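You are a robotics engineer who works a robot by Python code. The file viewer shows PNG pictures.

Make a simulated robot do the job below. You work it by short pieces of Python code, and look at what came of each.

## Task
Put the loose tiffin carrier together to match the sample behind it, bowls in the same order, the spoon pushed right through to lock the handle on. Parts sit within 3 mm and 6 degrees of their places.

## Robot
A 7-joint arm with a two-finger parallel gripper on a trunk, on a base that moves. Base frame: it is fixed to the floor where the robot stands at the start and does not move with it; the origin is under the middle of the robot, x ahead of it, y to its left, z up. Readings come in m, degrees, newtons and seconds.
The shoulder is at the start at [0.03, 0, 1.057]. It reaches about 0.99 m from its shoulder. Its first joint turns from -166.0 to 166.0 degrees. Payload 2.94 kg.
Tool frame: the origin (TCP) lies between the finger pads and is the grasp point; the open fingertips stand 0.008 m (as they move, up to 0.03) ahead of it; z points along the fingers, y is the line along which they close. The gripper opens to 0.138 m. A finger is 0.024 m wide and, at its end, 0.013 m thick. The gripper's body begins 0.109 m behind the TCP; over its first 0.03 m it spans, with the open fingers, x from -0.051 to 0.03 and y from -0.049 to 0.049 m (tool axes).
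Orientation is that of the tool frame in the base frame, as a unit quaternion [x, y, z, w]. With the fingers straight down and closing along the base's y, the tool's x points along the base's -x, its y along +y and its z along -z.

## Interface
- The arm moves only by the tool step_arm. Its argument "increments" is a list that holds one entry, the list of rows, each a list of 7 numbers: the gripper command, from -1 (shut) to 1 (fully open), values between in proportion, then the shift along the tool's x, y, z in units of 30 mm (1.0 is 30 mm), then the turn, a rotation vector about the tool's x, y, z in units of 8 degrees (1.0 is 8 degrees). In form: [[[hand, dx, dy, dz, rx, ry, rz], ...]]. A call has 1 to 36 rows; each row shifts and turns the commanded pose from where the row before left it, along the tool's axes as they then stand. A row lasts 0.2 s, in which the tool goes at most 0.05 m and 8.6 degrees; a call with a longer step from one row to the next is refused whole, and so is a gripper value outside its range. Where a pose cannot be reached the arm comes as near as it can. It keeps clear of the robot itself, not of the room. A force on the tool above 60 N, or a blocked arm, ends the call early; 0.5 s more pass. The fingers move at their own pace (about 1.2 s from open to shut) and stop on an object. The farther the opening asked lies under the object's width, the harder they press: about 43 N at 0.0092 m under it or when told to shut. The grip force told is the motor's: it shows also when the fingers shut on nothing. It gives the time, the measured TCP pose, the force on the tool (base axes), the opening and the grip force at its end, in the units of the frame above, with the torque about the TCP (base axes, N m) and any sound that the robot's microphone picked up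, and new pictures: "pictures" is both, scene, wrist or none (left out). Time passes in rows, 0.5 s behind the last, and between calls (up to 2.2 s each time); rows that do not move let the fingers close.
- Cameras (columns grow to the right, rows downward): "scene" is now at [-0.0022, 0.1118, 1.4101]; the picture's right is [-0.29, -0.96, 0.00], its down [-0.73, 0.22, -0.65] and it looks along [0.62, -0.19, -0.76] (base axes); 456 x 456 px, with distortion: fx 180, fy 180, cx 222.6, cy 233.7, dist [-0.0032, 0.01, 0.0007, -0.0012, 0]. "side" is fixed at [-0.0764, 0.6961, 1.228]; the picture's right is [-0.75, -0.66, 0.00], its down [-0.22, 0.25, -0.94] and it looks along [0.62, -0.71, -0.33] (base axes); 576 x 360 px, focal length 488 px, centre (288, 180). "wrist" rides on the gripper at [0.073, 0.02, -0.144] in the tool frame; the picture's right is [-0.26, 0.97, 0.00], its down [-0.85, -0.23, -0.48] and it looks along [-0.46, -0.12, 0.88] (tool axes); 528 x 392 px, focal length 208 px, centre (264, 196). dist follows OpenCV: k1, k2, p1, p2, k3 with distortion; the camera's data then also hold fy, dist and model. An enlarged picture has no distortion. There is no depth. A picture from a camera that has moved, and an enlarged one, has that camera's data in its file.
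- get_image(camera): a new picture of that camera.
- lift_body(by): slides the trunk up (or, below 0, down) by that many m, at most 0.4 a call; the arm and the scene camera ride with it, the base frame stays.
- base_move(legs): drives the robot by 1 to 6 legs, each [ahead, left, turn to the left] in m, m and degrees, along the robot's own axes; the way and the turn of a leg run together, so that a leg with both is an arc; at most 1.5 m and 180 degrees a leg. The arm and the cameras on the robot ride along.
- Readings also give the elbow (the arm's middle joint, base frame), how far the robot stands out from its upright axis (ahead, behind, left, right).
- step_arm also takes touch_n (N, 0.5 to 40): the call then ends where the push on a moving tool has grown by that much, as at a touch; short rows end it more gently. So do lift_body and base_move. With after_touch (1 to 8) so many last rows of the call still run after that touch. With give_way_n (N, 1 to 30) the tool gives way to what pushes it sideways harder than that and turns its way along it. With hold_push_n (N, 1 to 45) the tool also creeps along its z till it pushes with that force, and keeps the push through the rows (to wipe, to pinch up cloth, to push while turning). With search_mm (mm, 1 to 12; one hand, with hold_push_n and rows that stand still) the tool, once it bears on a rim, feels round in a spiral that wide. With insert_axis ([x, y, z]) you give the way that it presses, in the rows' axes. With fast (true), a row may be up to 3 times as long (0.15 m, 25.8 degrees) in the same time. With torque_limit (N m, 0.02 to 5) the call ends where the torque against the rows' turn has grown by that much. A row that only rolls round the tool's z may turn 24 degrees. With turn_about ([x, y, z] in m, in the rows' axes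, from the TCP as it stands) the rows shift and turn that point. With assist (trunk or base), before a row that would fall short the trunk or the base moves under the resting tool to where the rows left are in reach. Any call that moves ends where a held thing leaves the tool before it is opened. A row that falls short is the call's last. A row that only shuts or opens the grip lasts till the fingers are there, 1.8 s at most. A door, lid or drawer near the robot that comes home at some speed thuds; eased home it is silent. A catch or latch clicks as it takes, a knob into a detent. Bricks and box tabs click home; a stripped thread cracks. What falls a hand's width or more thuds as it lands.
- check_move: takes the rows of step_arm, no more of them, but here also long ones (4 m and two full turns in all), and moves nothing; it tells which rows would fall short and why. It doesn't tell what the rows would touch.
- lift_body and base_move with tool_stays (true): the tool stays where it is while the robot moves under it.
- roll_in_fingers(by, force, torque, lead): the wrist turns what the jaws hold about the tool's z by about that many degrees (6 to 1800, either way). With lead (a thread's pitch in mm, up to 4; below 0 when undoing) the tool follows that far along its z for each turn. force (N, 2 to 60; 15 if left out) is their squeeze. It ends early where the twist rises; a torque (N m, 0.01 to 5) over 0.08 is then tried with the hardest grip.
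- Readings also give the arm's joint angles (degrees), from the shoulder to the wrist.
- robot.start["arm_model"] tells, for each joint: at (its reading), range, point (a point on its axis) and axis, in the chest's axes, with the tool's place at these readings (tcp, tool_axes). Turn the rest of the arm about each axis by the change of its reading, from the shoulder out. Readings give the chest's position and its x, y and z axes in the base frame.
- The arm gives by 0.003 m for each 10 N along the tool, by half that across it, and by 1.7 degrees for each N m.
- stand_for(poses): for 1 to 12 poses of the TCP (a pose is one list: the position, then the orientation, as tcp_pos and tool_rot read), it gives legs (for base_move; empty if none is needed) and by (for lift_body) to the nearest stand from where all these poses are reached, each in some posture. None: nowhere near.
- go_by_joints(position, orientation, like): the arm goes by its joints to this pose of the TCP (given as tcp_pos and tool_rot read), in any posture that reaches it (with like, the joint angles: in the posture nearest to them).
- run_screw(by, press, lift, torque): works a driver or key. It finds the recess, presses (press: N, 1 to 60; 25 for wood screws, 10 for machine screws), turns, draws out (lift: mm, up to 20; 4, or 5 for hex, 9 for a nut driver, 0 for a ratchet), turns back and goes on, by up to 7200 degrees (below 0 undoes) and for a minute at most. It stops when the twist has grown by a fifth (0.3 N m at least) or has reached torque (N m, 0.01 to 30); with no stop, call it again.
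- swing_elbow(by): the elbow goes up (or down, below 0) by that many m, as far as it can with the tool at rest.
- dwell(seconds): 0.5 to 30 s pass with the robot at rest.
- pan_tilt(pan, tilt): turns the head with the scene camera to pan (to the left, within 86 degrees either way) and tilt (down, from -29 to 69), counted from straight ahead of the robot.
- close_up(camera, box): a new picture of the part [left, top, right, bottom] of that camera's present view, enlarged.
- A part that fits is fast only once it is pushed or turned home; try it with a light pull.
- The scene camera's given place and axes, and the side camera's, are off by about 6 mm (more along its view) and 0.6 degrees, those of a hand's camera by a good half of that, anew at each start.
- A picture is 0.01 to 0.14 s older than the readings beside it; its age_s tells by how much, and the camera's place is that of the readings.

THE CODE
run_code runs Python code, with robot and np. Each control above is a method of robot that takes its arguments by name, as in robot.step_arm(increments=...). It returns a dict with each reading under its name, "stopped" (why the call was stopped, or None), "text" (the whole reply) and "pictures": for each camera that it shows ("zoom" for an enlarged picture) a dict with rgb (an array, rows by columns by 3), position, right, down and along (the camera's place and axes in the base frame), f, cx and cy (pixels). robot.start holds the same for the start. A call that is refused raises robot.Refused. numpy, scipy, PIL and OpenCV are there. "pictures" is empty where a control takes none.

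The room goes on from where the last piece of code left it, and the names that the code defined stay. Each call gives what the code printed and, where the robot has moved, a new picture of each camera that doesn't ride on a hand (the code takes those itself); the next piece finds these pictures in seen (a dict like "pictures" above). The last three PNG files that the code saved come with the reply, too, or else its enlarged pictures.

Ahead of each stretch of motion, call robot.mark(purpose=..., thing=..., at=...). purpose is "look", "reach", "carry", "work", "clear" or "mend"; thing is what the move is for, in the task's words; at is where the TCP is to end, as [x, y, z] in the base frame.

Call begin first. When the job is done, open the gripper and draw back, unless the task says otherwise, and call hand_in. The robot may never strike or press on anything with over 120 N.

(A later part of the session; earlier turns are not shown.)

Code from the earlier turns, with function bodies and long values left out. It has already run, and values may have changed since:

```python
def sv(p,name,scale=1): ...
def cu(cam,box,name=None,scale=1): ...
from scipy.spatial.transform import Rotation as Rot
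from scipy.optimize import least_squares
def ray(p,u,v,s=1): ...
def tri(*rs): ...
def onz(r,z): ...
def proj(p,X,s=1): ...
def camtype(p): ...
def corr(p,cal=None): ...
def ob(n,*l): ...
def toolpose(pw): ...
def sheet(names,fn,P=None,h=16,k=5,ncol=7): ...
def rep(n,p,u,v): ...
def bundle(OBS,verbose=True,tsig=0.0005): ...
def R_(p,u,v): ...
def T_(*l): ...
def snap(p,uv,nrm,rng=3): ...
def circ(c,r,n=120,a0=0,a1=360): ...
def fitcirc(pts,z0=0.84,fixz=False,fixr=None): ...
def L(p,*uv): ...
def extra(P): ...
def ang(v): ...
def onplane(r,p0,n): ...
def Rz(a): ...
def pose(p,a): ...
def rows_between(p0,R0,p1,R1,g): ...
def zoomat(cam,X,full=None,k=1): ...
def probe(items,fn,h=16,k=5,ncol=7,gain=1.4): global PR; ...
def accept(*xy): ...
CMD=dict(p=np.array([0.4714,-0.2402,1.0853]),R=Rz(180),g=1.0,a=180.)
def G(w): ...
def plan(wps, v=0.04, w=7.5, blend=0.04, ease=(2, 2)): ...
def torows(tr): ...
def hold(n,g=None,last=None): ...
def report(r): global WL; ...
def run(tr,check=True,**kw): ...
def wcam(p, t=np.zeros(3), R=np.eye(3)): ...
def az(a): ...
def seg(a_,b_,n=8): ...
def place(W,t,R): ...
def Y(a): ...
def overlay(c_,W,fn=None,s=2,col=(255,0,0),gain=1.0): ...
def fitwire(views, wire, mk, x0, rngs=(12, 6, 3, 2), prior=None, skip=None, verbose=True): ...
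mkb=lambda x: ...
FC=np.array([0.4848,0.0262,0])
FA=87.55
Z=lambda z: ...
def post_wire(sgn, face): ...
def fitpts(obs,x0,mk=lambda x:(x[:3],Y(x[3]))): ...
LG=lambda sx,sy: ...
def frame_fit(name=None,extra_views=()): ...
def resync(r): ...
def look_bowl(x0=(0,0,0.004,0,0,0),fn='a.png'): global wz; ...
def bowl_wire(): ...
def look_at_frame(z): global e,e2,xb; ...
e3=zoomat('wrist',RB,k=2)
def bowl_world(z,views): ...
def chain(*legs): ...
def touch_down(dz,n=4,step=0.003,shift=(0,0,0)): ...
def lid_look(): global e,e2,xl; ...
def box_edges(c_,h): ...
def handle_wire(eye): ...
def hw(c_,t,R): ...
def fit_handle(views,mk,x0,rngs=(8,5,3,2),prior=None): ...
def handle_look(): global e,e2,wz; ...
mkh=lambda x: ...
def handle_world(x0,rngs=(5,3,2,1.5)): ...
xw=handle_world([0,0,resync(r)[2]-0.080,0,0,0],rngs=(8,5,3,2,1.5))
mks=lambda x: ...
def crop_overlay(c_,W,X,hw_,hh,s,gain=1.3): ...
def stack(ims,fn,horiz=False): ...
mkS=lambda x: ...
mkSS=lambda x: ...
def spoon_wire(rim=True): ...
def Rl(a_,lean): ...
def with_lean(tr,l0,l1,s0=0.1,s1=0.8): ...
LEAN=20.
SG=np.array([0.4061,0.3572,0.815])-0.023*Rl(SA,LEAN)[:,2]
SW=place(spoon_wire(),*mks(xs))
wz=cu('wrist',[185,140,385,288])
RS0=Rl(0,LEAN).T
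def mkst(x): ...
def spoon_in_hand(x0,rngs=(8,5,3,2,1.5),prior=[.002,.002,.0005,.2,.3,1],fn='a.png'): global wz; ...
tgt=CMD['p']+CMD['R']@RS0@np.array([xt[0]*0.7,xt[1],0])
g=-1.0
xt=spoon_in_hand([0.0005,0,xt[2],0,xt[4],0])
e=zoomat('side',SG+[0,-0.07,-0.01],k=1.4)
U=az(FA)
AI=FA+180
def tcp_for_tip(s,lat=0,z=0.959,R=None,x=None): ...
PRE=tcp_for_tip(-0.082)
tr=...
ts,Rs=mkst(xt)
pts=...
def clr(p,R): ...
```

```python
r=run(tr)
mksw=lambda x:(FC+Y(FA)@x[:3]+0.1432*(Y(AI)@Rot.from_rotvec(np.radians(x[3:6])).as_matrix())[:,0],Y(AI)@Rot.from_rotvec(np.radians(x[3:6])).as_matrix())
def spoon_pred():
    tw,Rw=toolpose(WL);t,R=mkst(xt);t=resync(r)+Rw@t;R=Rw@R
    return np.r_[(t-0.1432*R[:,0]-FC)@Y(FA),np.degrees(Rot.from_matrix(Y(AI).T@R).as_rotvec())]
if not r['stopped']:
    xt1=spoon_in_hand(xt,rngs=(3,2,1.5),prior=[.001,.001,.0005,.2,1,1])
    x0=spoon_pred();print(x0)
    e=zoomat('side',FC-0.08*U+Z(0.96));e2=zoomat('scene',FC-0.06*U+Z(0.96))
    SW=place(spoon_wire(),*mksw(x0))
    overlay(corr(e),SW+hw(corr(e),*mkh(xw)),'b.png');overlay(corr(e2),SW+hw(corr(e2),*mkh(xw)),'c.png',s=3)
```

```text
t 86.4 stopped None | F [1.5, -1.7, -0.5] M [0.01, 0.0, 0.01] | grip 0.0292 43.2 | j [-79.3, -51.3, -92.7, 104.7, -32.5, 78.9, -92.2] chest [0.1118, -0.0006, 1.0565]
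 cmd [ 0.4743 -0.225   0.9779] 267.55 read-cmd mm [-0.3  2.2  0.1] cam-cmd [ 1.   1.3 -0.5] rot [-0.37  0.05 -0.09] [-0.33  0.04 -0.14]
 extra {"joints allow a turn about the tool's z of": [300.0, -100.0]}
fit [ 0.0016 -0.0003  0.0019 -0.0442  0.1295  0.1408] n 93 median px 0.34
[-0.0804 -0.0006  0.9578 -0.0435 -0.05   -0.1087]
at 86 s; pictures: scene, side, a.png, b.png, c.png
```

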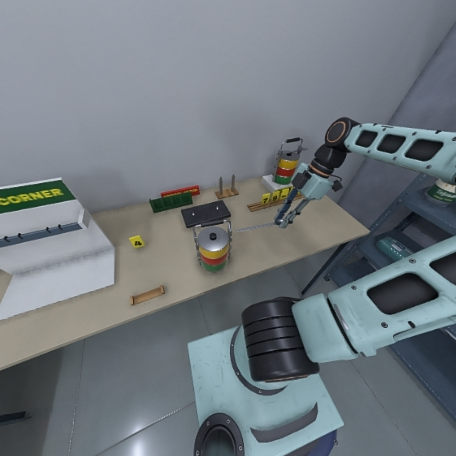

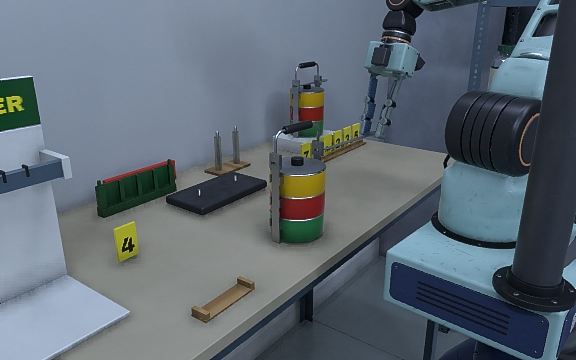

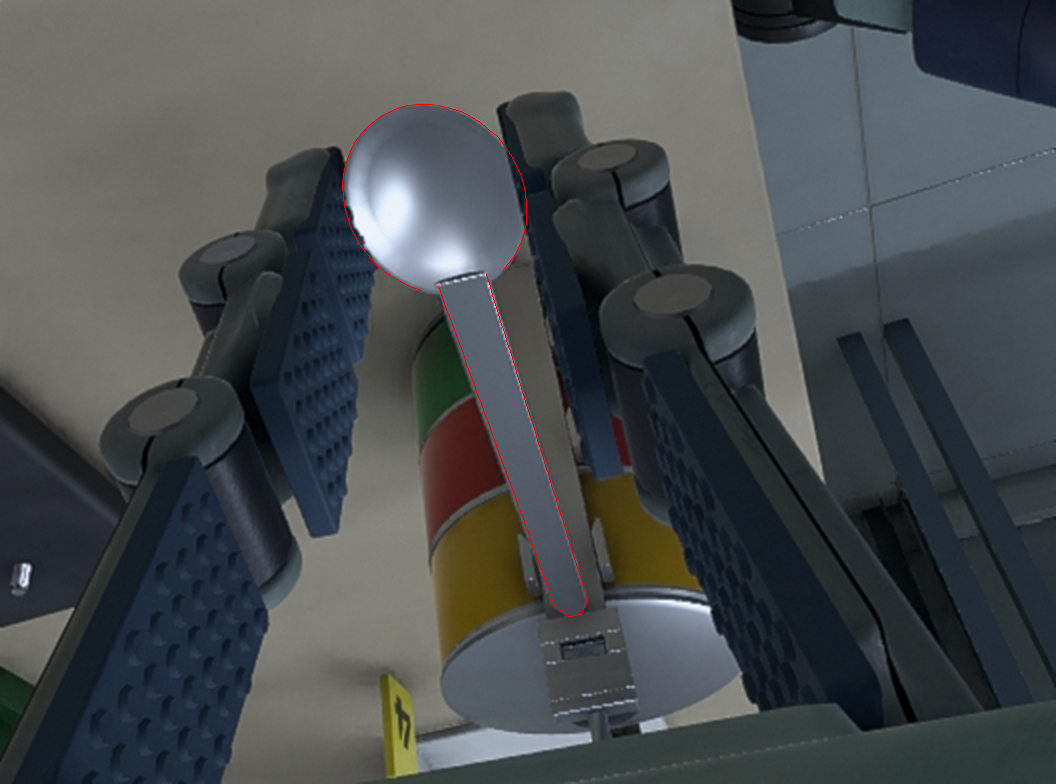

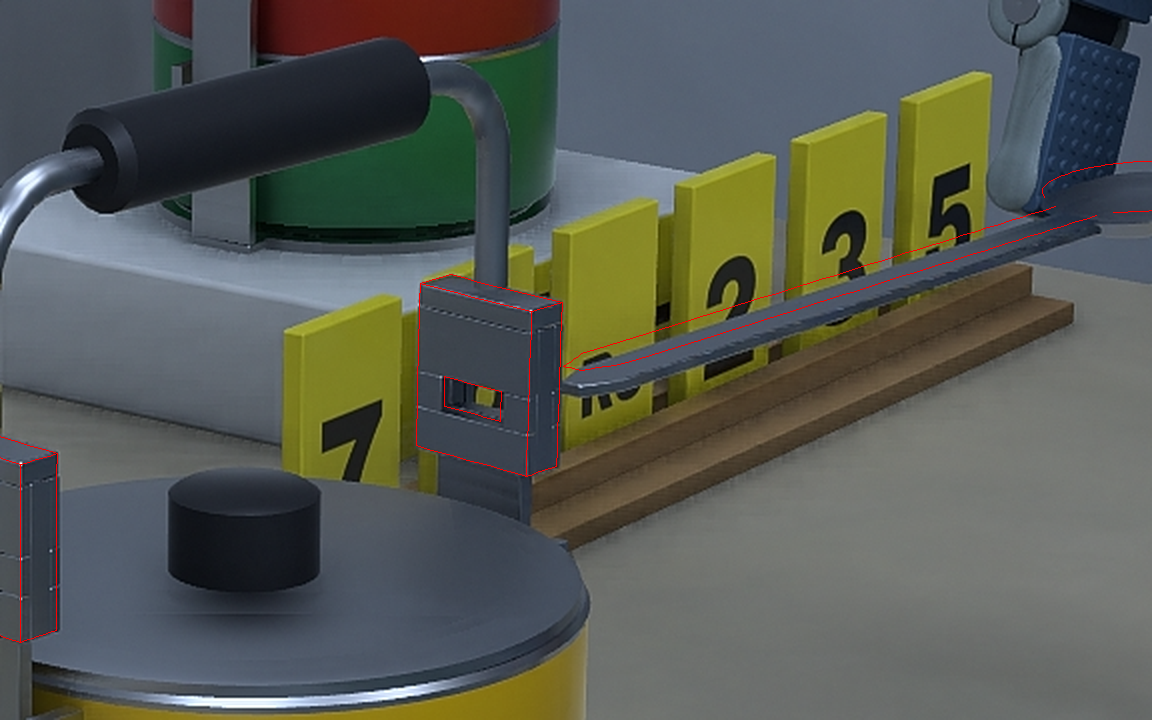

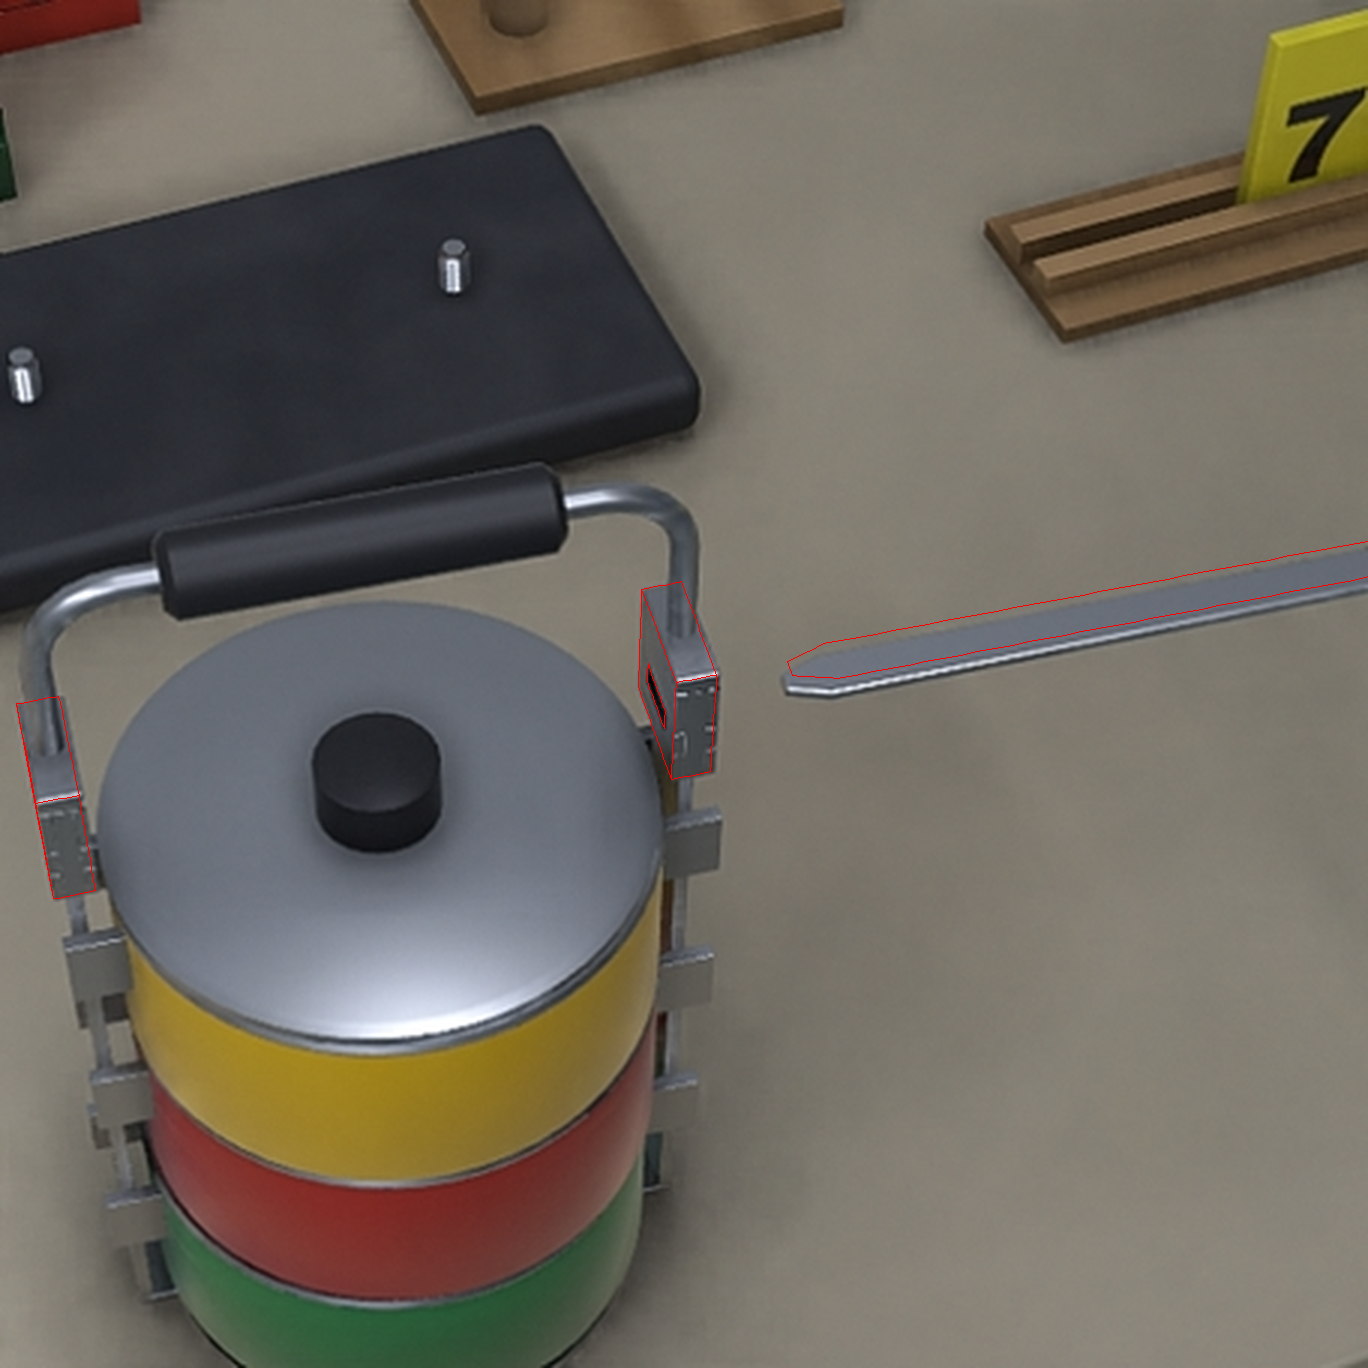

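```python
print(r['elbow'])
def spoon_wire3():
    # edges seen from the robot's side (spoon's -y): top outline and the near lower edge
    W=spoon_wire(False);Lh=0.1432
    return W+[seg((-Lh+0.008,-0.0045,-0.002),(0,-0.0045,-0.002),40),seg((-Lh,-0.0018,-0.002),(-Lh+0.008,-0.0045,-0.002),6)]
def spoon_world(x0,rngs=(3,2,1.2,1.0)):
    global e,e2,e3,e4
    tip=FC+Y(FA)@np.array(x0[:3]);fs=robot.get_image(camera='side')['pictures']['side'];fc=robot.get_image(camera='scene')['pictures']['scene']
    e=zoomat('side',tip-0.04*U,fs);e2=zoomat('scene',tip-0.04*U,fc);e3=zoomat('side',tip-0.11*U,fs);e4=zoomat('scene',tip-0.11*U,fc)
    x=fitwire([corr(v) for v in(e,e2,e3,e4)],spoon_wire3(),mksw,np.array(x0,float),rngs=rngs,prior=[.001,.001,.001,.05,.5,.5])
    print('tip mm',np.round(x[:3]*1000,2),'roll, pitch (tip up), yaw',np.round(x[3:],2))
    SW=place(spoon_wire3(),*mksw(x))
    stack([overlay(corr(e),SW+hw(corr(e),*mkh(xw)),gain=1.3),crop_overlay(corr(e),[],tip,96,45,6)],'b.png')
    stack([crop_overlay(corr(e2),SW+hw(corr(e2),*mkh(xw)),tip-0.04*U,220,80,3),crop_overlay(corr(e2),[],tip,110,50,6)],'c.png')
    return x
x0[2]-=0.002;x0[1]+=0.0005
xsw=spoon_world(x0)
wz2=cu('wrist',[250,225,338,290],'a.png',2)
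```

```text
[0.125, -0.2835, 1.2784]
fit [-0.0797 -0.0011  0.955   2.189  -0.8456 -0.665 ] n 446 median px 0.28
tip mm [-79.73  -1.08 955.01] roll, pitch (tip up), yaw [ 2.19 -0.85 -0.67]
at 86 s; pictures: b.png, c.png, a.png
```

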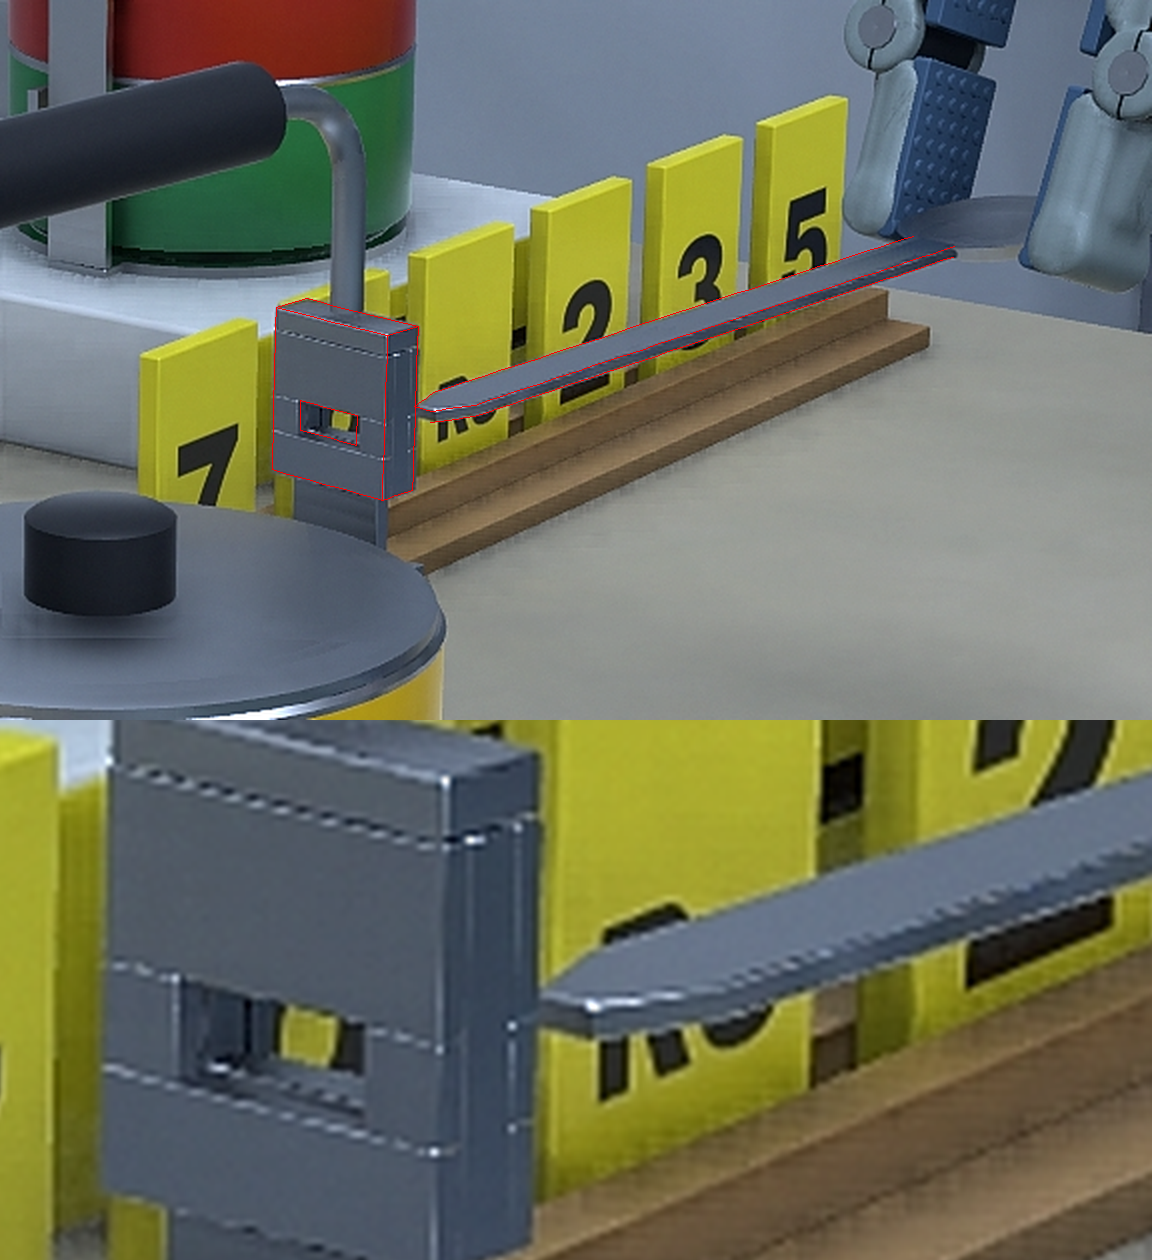

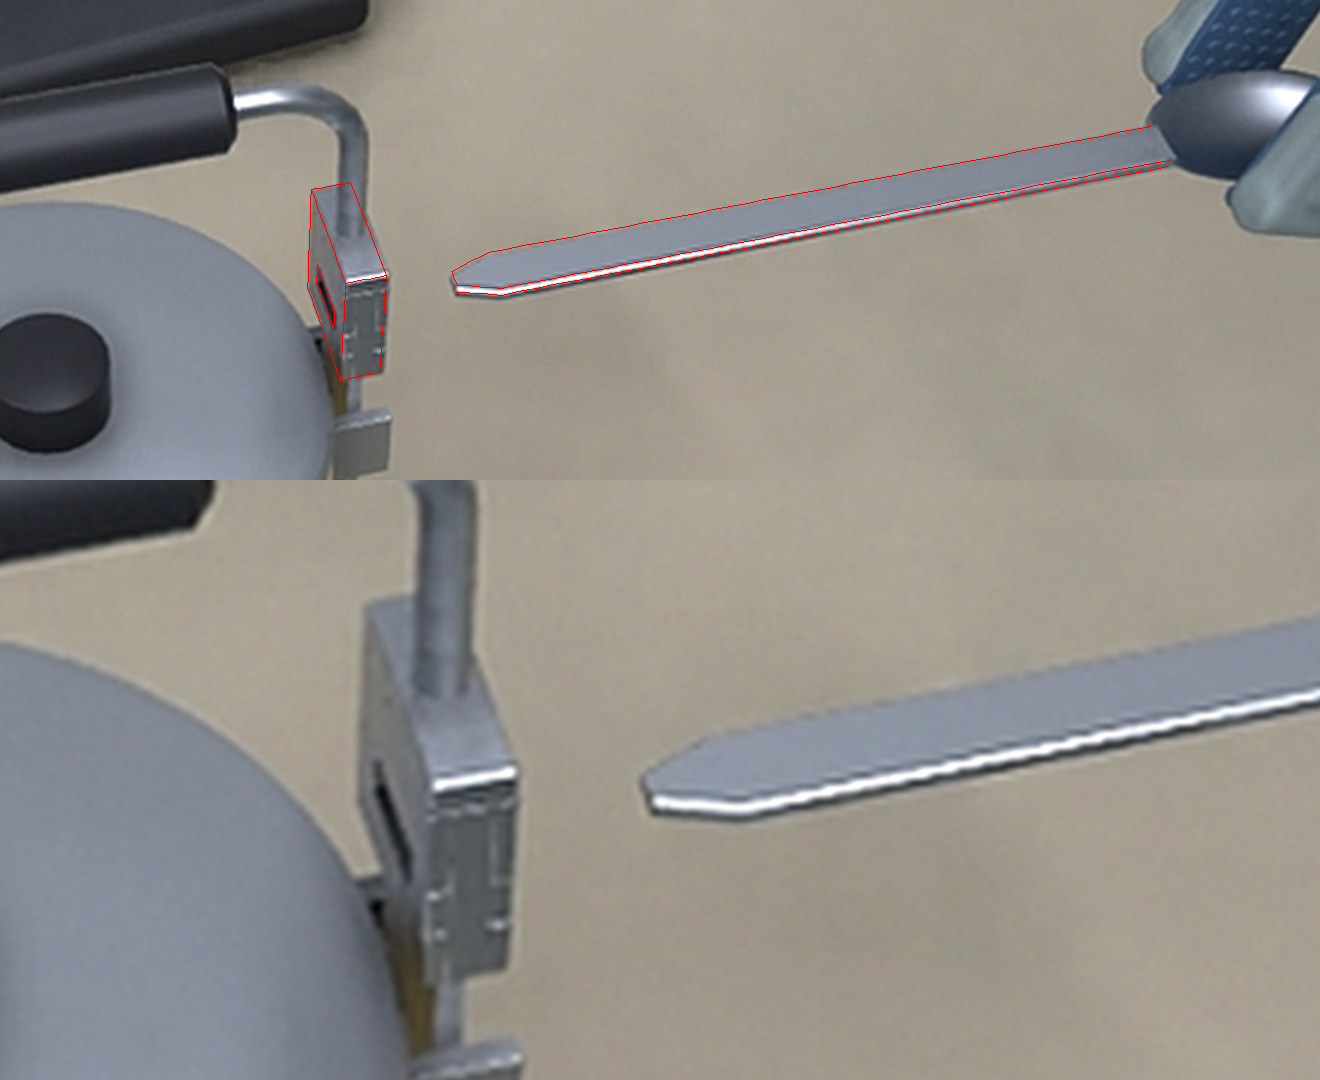

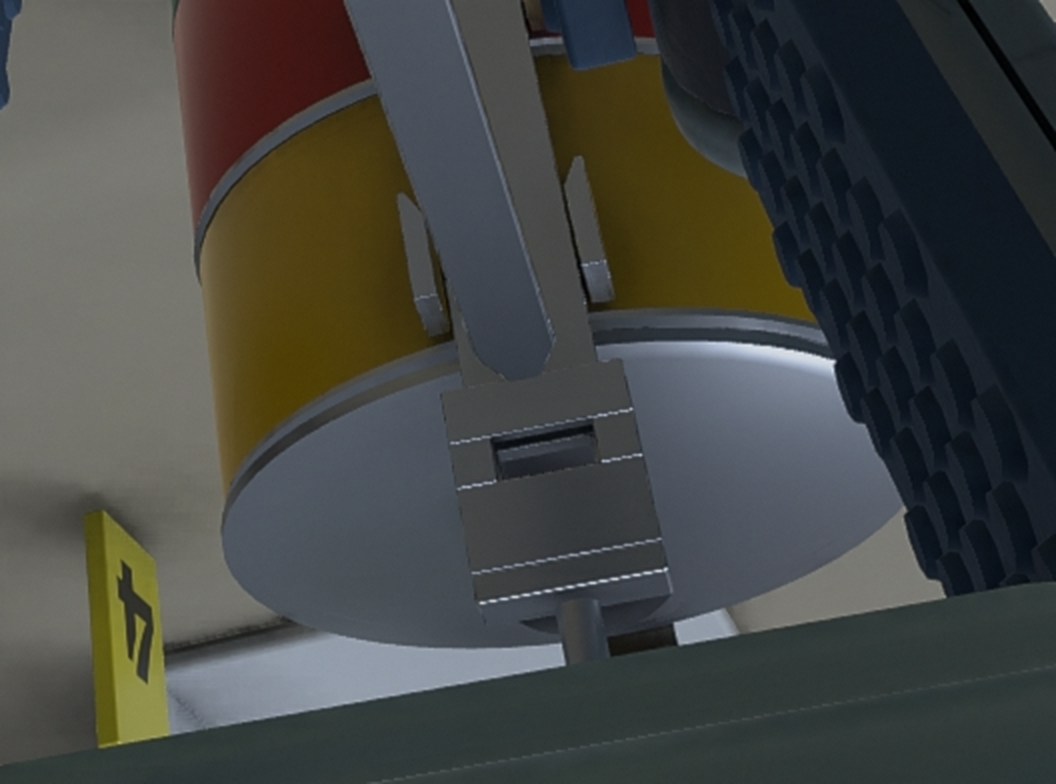

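```python
def wrist_refine(p,pts):
    def f(x):
        c_=wcam(p,tw+x[:3],Rot.from_rotvec(np.radians(x[3:])).as_matrix()@Rw)
        return np.concatenate([proj(c_,th+Rh@np.array(q),2)[0]-uv for q,uv in pts]+[x[:3]/0.001,x[3:]/0.08])
    tw,Rw=toolpose(p);th,Rh=mkh(xw);s=least_squares(f,np.zeros(6),x_scale='jac');print('wrist shift',s.x[:3]*1000,s.x[3:],np.round(s.fun,1))
    return tw+s.x[:3],Rot.from_rotvec(np.radians(s.x[3:])).as_matrix()@Rw
eh=zoomat('side',FC+Z(0.975));eh2=zoomat('scene',FC+Z(0.975))
xw=fit_handle([corr(eh),corr(eh2)],mkh,xw,rngs=(2,1.5),prior=[.002,.002,.002,1,1,1])
tW,RW=wrist_refine(wz2,[((-.0618,-.0118,0),(441,393)),((-.0618,.0118,0),(622,359)),((-.0618,.0118,.0275),(669,571)),((-.0618,-.0118,.0275),(479,605))])
for uv in [(491,437),(594,419),(599,461),(497,481)]:
    print('slot',(onplane(ray(wcam(wz2,tW,RW),uv[0]/2,uv[1]/2),FC-0.0616*U,U)-FC)@Y(FA))
def spoon_joint(x0,views,wviews,rngs=(2,1.2,1.0)):
    nv=len(views)
    def skip(vi,wi):
        if vi>=nv: return wi>=5
        return camtype(views[vi])=='scene' and wi in(3,4)
    mk=lambda x:mksw(np.r_[x[:3],0,x[3:]])
    x=fitwire([corr(v) for v in views]+wviews,spoon_wire3(),mk,np.r_[x0[:3],x0[4:]],rngs=rngs,prior=[.001,.001,.001,.5,.5],skip=skip)
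    x=np.r_[x[:3],0,x[3:]];print('tip mm',np.round(x[:3]*1000,2),'pitch (tip up), yaw',np.round(x[4:],2));return x
xsw=spoon_joint(np.array([-0.0795,-0.0004,0.9552,0,-0.6,-0.3]),[e,e2,e3,e4],[wcam(wz2,tW,RW),wcam(wz,tW,RW)])
SW=place(spoon_wire3(),*mksw(xsw));tip=FC+Y(FA)@xsw[:3]
overlay(wcam(wz2,tW,RW),SW[:5]+hw(wcam(wz2,tW,RW),*mkh(xw)),'a.png',gain=1.5)
stack([crop_overlay(corr(e),SW,tip-0.07*U,165,60,4),crop_overlay(corr(e2),SW,tip-0.07*U,165,45,4)],'b.png')
```

```text
fit [ 0.0002  0.0002  0.9478 -0.5243 -0.0297 -0.0135] n 338 median px 0.43
wrist shift [-1.5875  1.6771 -0.9545] [ 0.0075 -0.0582  0.0543] [ 0.9  2.4 -0.9  0.4  0.4 -2.4 -0.2 -0.2 -1.6  1.7 -1.   0.1 -0.7  0.7]
slot [-0.0616 -0.0063  0.9547]
slot [-0.0616  0.007   0.9549]
slot [-0.0616  0.0066  0.9604]
slot [-0.0616 -0.0065  0.9605]
fit [-0.0787 -0.0002  0.9556 -0.5176 -0.1591] n 443 median px 0.29
tip mm [-78.7   -0.23 955.61] pitch (tip up), yaw [-0.52 -0.16]
at 86 s; pictures: a.png, b.png
```

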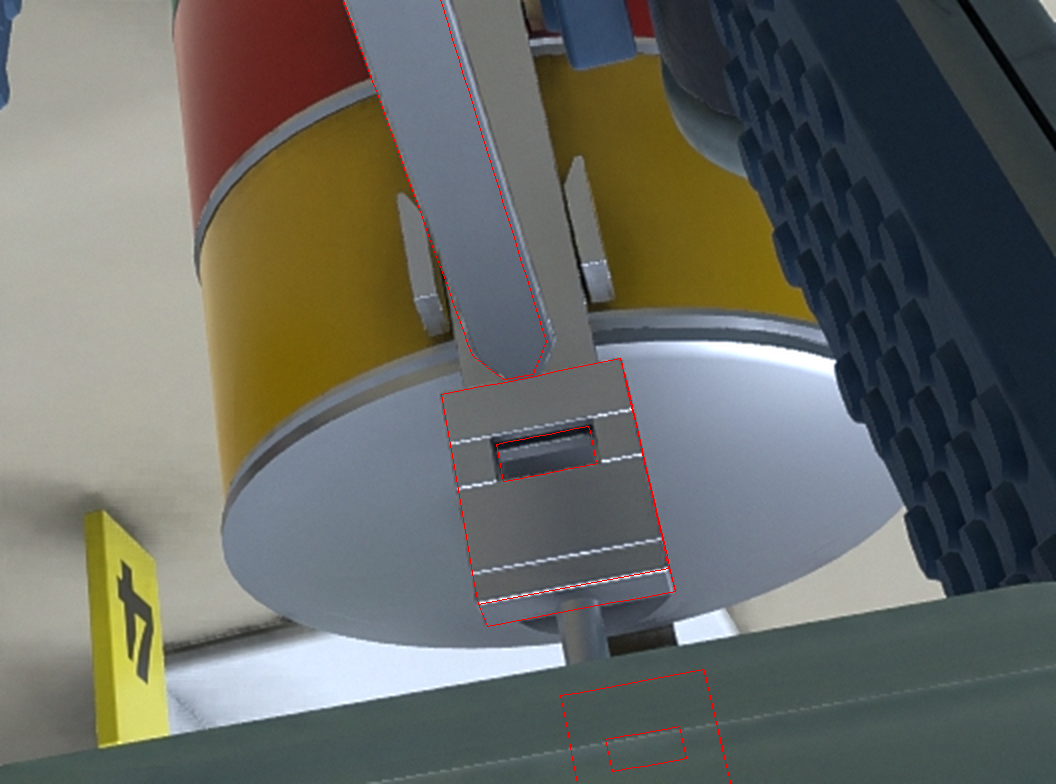

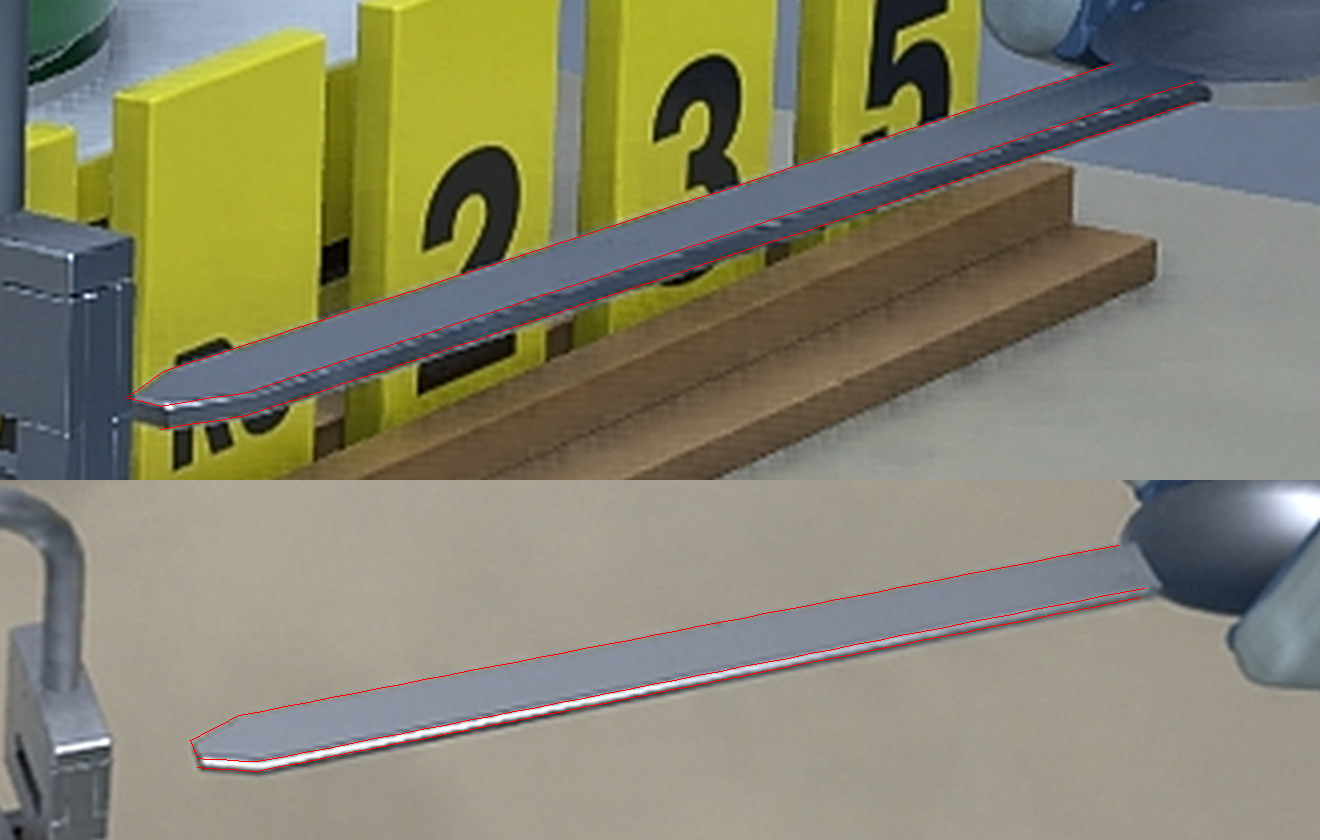

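```python
def spoon_path(xs_now,ss,z=0.9588,lat=0.0001,pitch=0.,yaw=0.,gain=1.0,nc=1):
    # rows that take the measured spoon (xs_now) onto the slot line and on to the stations ss
    tip0=FC+Y(FA)@xs_now[:3];arm=CMD['p']-tip0;tr=[]
    for i,s in enumerate(ss):
        k=gain*min(1,(i+1)/nc)
        dR=Rot.from_rotvec(Y(AI)@np.radians([0,(pitch-xs_now[4])*k,(yaw-xs_now[5])*k])).as_matrix()
        tip=FC+Y(FA)@np.array([s,xs_now[1]+k*(lat-xs_now[1]),xs_now[2]+k*(z-xs_now[2])])
        tr.append((tip+dR@arm,dR@CMD['R'],CMD['g'],CMD['a']))
    return tr
def spoon_check(x0,fit_h=True):
    global e,e2,e3,e4,wz,wz2,xw,tW,RW,eh,eh2
    tip=FC+Y(FA)@np.array(x0[:3]);fs=robot.get_image(camera='side')['pictures']['side'];fc=robot.get_image(camera='scene')['pictures']['scene']
    eh=zoomat('side',FC+Z(0.965),fs);eh2=zoomat('scene',FC+Z(0.965),fc)
    xw=fit_handle([corr(eh),corr(eh2)],mkh,xw,rngs=(4,2,1.5),prior=[.002,.002,.002,1,1,1])
    e=zoomat('side',tip-0.04*U,fs);e2=zoomat('scene',tip-0.04*U,fc);e3=zoomat('side',tip-0.11*U,fs);e4=zoomat('scene',tip-0.11*U,fc)
    wz=cu('wrist',[185,140,385,288]);wz2=zoomat('wrist',FC-0.06*U+Z(0.958),WL,k=1.2)
    # wrist camera's place from the near socket
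    xh_=fit_handle([corr(wz2)],lambda x:mkh(np.r_[x[:3],xw[3:]]),xw[:3],rngs=(10,6,3,2),prior=[.0007,.001,.0007])
    tW,RW=toolpose(wz2);tW=tW-Y(FA)@(xh_-xw[:3])
    x=spoon_joint(np.array(x0,float),[e,e2,e3,e4],[wcam(wz2,tW,RW),wcam(wz,tW,RW)],rngs=(3,2,1.2,1.0))
    SW=place(spoon_wire3(),*mksw(x));tip=FC+Y(FA)@x[:3]
    overlay(wcam(wz2,tW,RW),SW[:5]+hw(wcam(wz2,tW,RW),*mkh(xw)),'a.png',gain=1.5)
    stack([crop_overlay(corr(e),SW,tip-0.055*U,215,70,3),crop_overlay(corr(e),[],tip-0.055*U,215,70,3),crop_overlay(corr(e2),SW,tip-0.055*U,165,50,4)],'b.png')
    return x
robot.mark(purpose='work',thing='spoon',at=(CMD['p']+0.1535*U+Z(0.002)).tolist())
r=run(spoon_path(xsw,[-0.074,-0.069,-0.0655],nc=2))
xsw=spoon_check([-0.0655,0,0.9588,0,0,0])
```

```text
t 87.4 stopped None | F [0.2, 0.1, -0.7] M [-0.02, -0.03, -0.01] | grip 0.0292 43.1 | j [-79.3, -50.9, -91.9, 105.9, -31.7, 78.1, -91.0] chest [0.112, -0.0006, 1.0565]
 cmd [ 0.475  -0.212   0.9796] 267.55 read-cmd mm [ 0.1  1.2 -0.9] cam-cmd [ 2.   0.6 -0.3] rot [-0.31 -0.04 -0.19] [-0.41 -0.   -0.33]
 extra {"joints allow a turn about the tool's z of": [300.0, -100.0]}
fit [ 0.0003  0.0001  0.9478 -0.4348 -0.0401  0.053 ] n 341 median px 0.43
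fit [ 0.0003 -0.0018  0.9482] n 89 median px 0.75
fit [-0.0653 -0.001   0.9587  0.1373  0.1292] n 395 median px 0.26
tip mm [-65.29  -0.99 958.71] pitch (tip up), yaw [0.14 0.13]
at 87 s; pictures: scene, side, a.png, b.png
```

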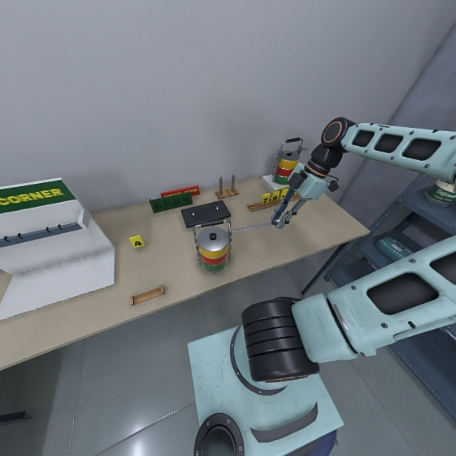

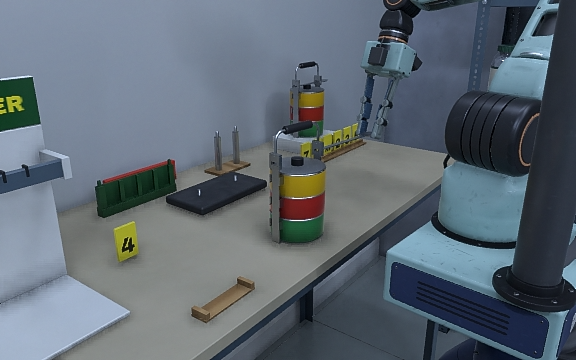

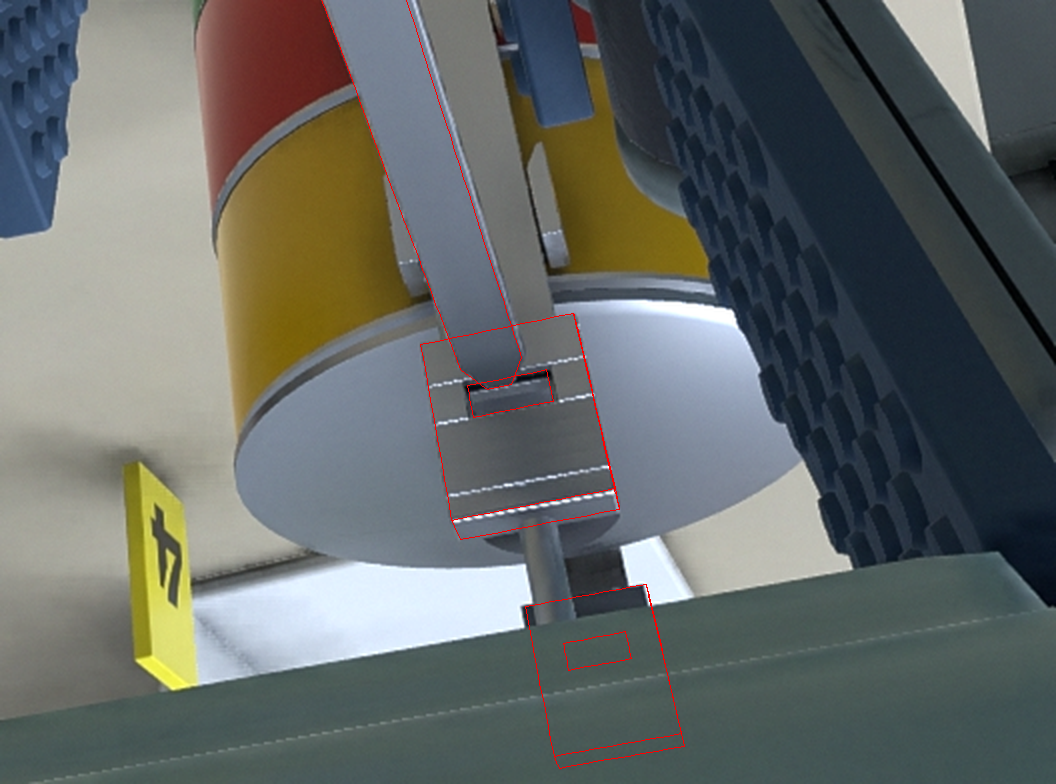

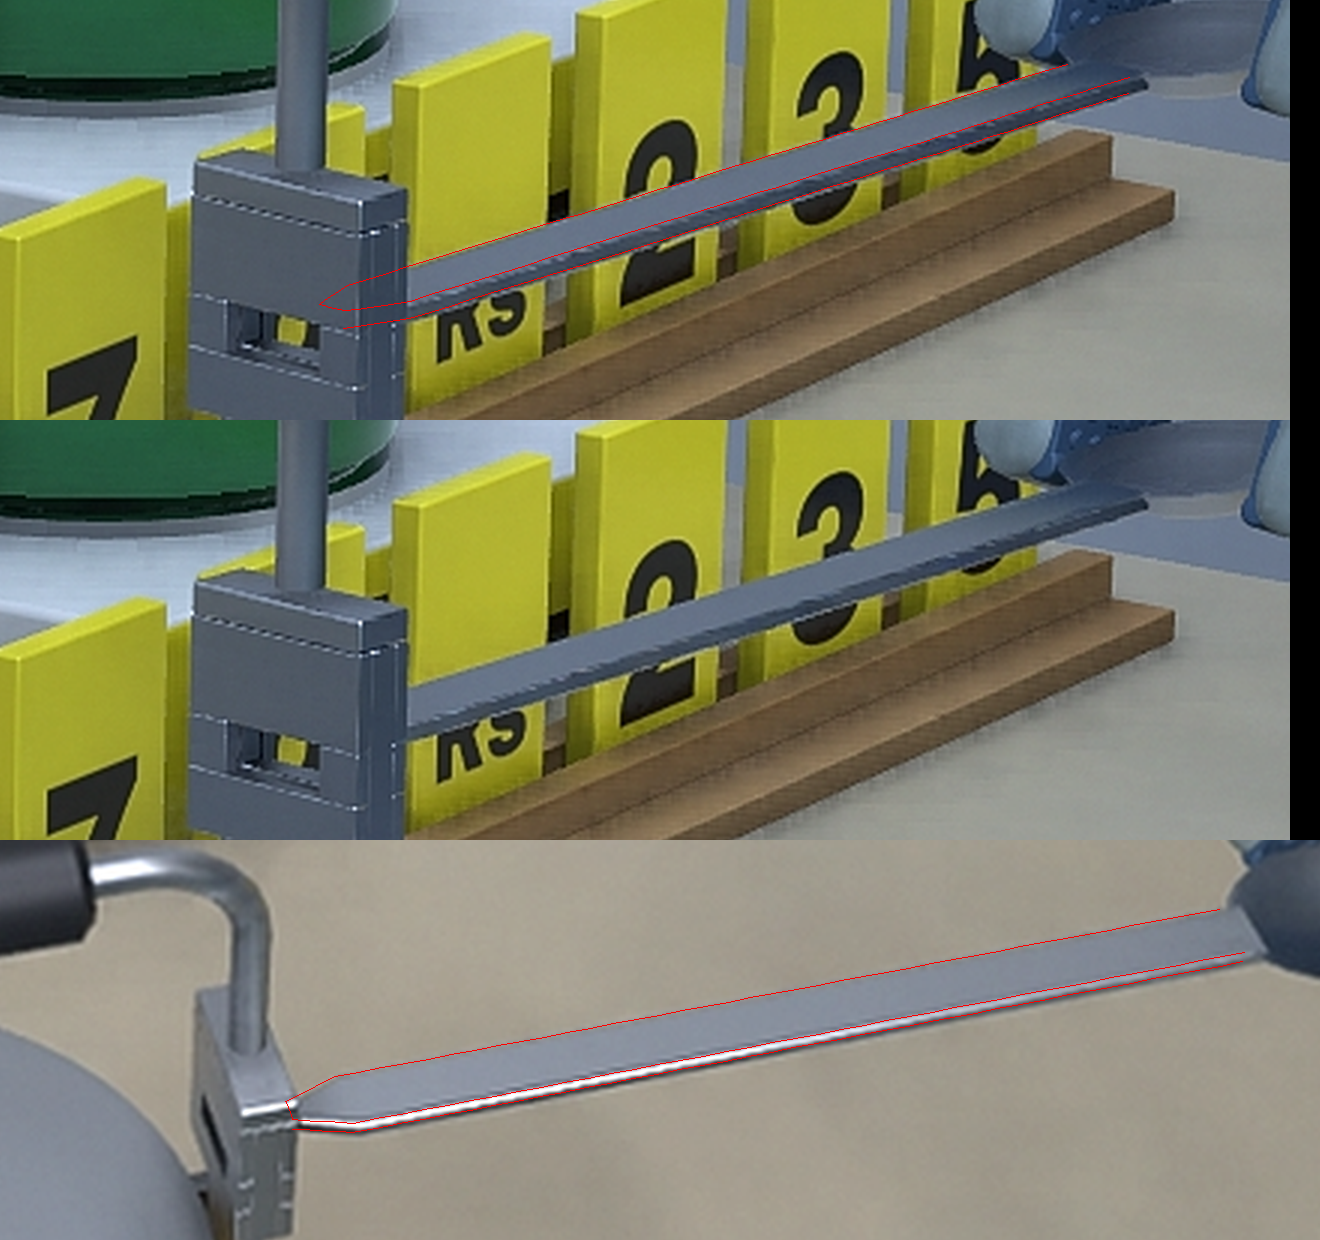

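```python
r=run(spoon_path(xsw,[-0.0625,-0.0595,-0.056,-0.052,-0.047,-0.042,-0.037,-0.032,-0.027,-0.022],lat=-0.0003,nc=2),touch_n=2)
print(spoon_pred())
xsw=spoon_check([spoon_pred()[0]+0.001,-0.0003,0.9588,0,0,0])
```

```text
t 89.8 stopped None | F [0.0, -0.8, 0.0] M [-0.01, -0.01, 0.01] | grip 0.0292 42.9 | j [-79.3, -48.7, -89.2, 111.5, -29.8, 74.3, -86.5] chest [0.1119, -0.0005, 1.0565]
 cmd [ 0.4758 -0.1686  0.9801] 267.55 read-cmd mm [-0.2  2.9 -1.6] cam-cmd [ 0.5  2.3 -0.2] rot [-0.26 -0.12 -0.07] [-0.34  0.04 -0.15]
 extra {"joints allow a turn about the tool's z of": [290.0, -110.0]}
[-0.023   0.0005  0.9604 -0.0428  0.3269 -0.0966]
fit [ 0.0002  0.0003  0.9479 -0.3037  0.0217 -0.0576] n 334 median px 0.48
fit [ 0.0004 -0.0004  0.9484] n 116 median px 0.77
fit [-0.022  -0.0001  0.9588 -0.1956 -0.2055] n 381 median px 0.41
tip mm [-22.03  -0.05 958.84] pitch (tip up), yaw [-0.2  -0.21]
at 90 s; pictures: scene, side, a.png, b.png
```

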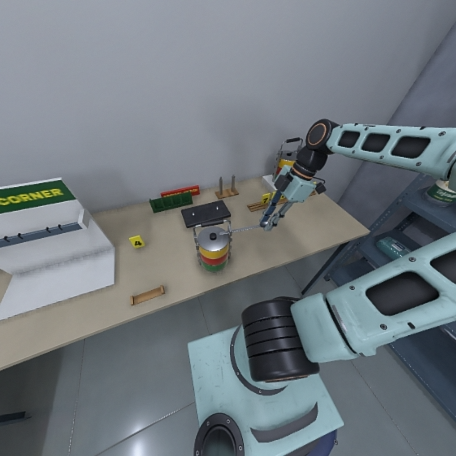

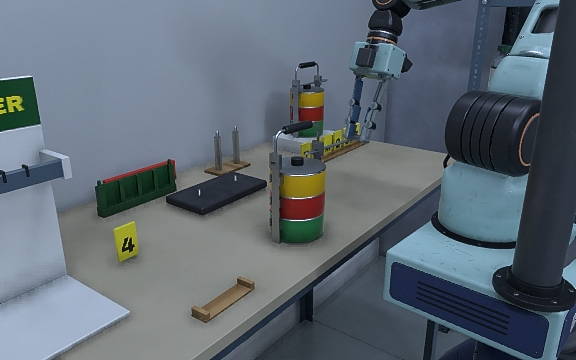

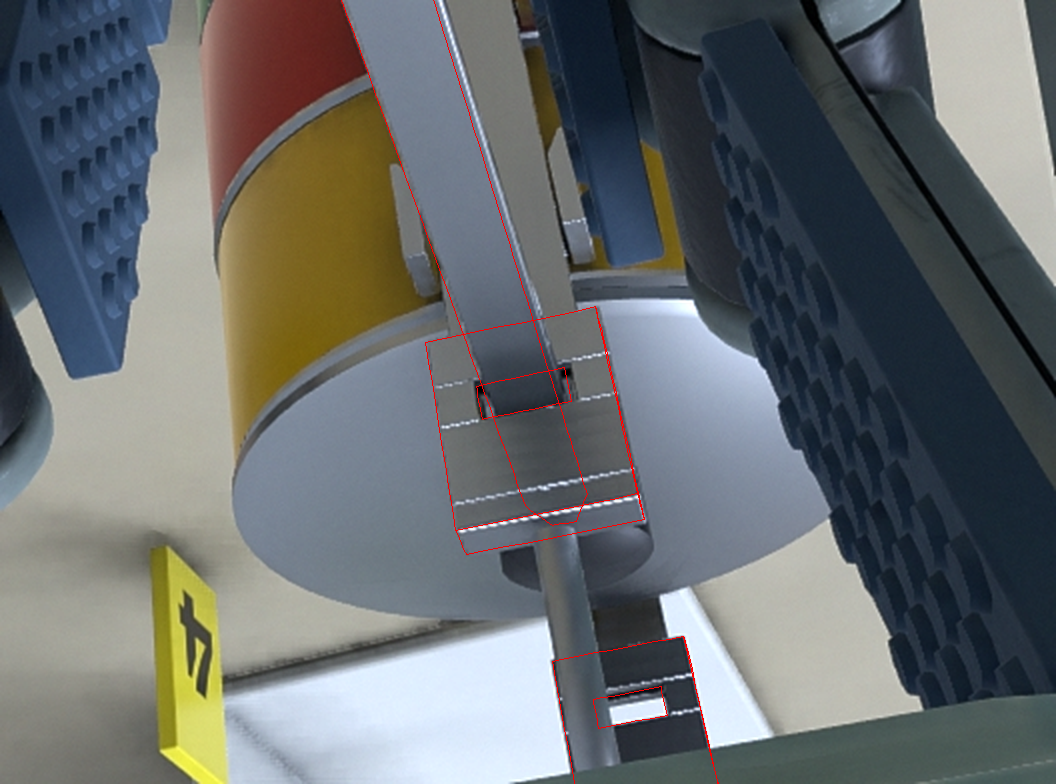

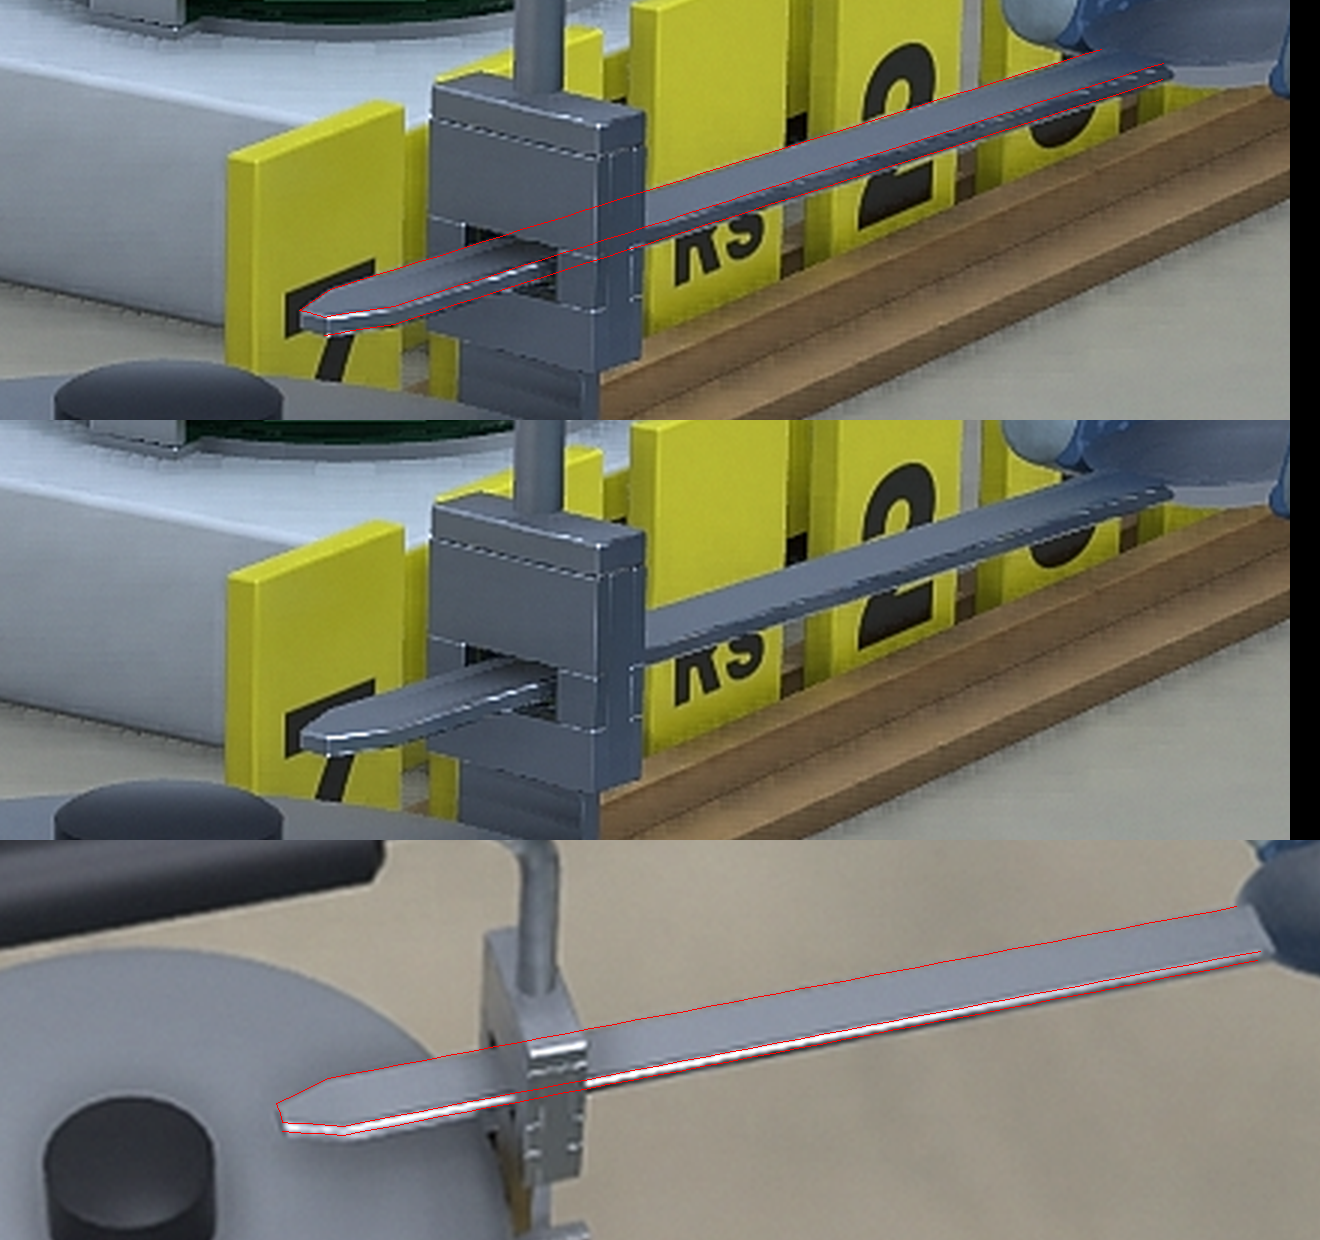

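```python
r=run(spoon_path(xsw,np.linspace(-0.017,0.048,14),lat=-0.0001,gain=0.7,nc=3),touch_n=2)
print(spoon_pred())
xsw=spoon_check([spoon_pred()[0]+0.001,-0.0001,0.9588,0,0,0])
```

```text
t 93.0 stopped None | F [-0.6, 0.3, 0.3] M [-0.01, 0.0, 0.0] | grip 0.0292 43.0 | j [-81.5, -45.5, -85.7, 118.4, -26.9, 68.1, -79.4] chest [0.1119, -0.0005, 1.0565]
 cmd [ 0.4793 -0.0987  0.9796] 267.55 read-cmd mm [ 0.6  1.8 -0.9] cam-cmd [-0.4  0.9 -1.7] rot [-0.06 -0.14 -0.14] [-0.01 -0.1  -0.22]
 extra {"joints allow a turn about the tool's z of": [290.0, -120.0]}
[ 0.0458  0.0002  0.9609  0.0868  0.7923 -0.022 ]
fit [ 0.0002  0.0003  0.9479 -0.2905  0.0338 -0.0581] n 331 median px 0.45
fit [-0.0112  0.0021  0.9546] n 74 median px 0.55
fit [0.0481 0.0001 0.9587 0.3501 0.34  ] n 369 median px 0.34
tip mm [ 48.07   0.15 958.69] pitch (tip up), yaw [0.35 0.34]
at 93 s; pictures: scene, side, a.png, b.png
```

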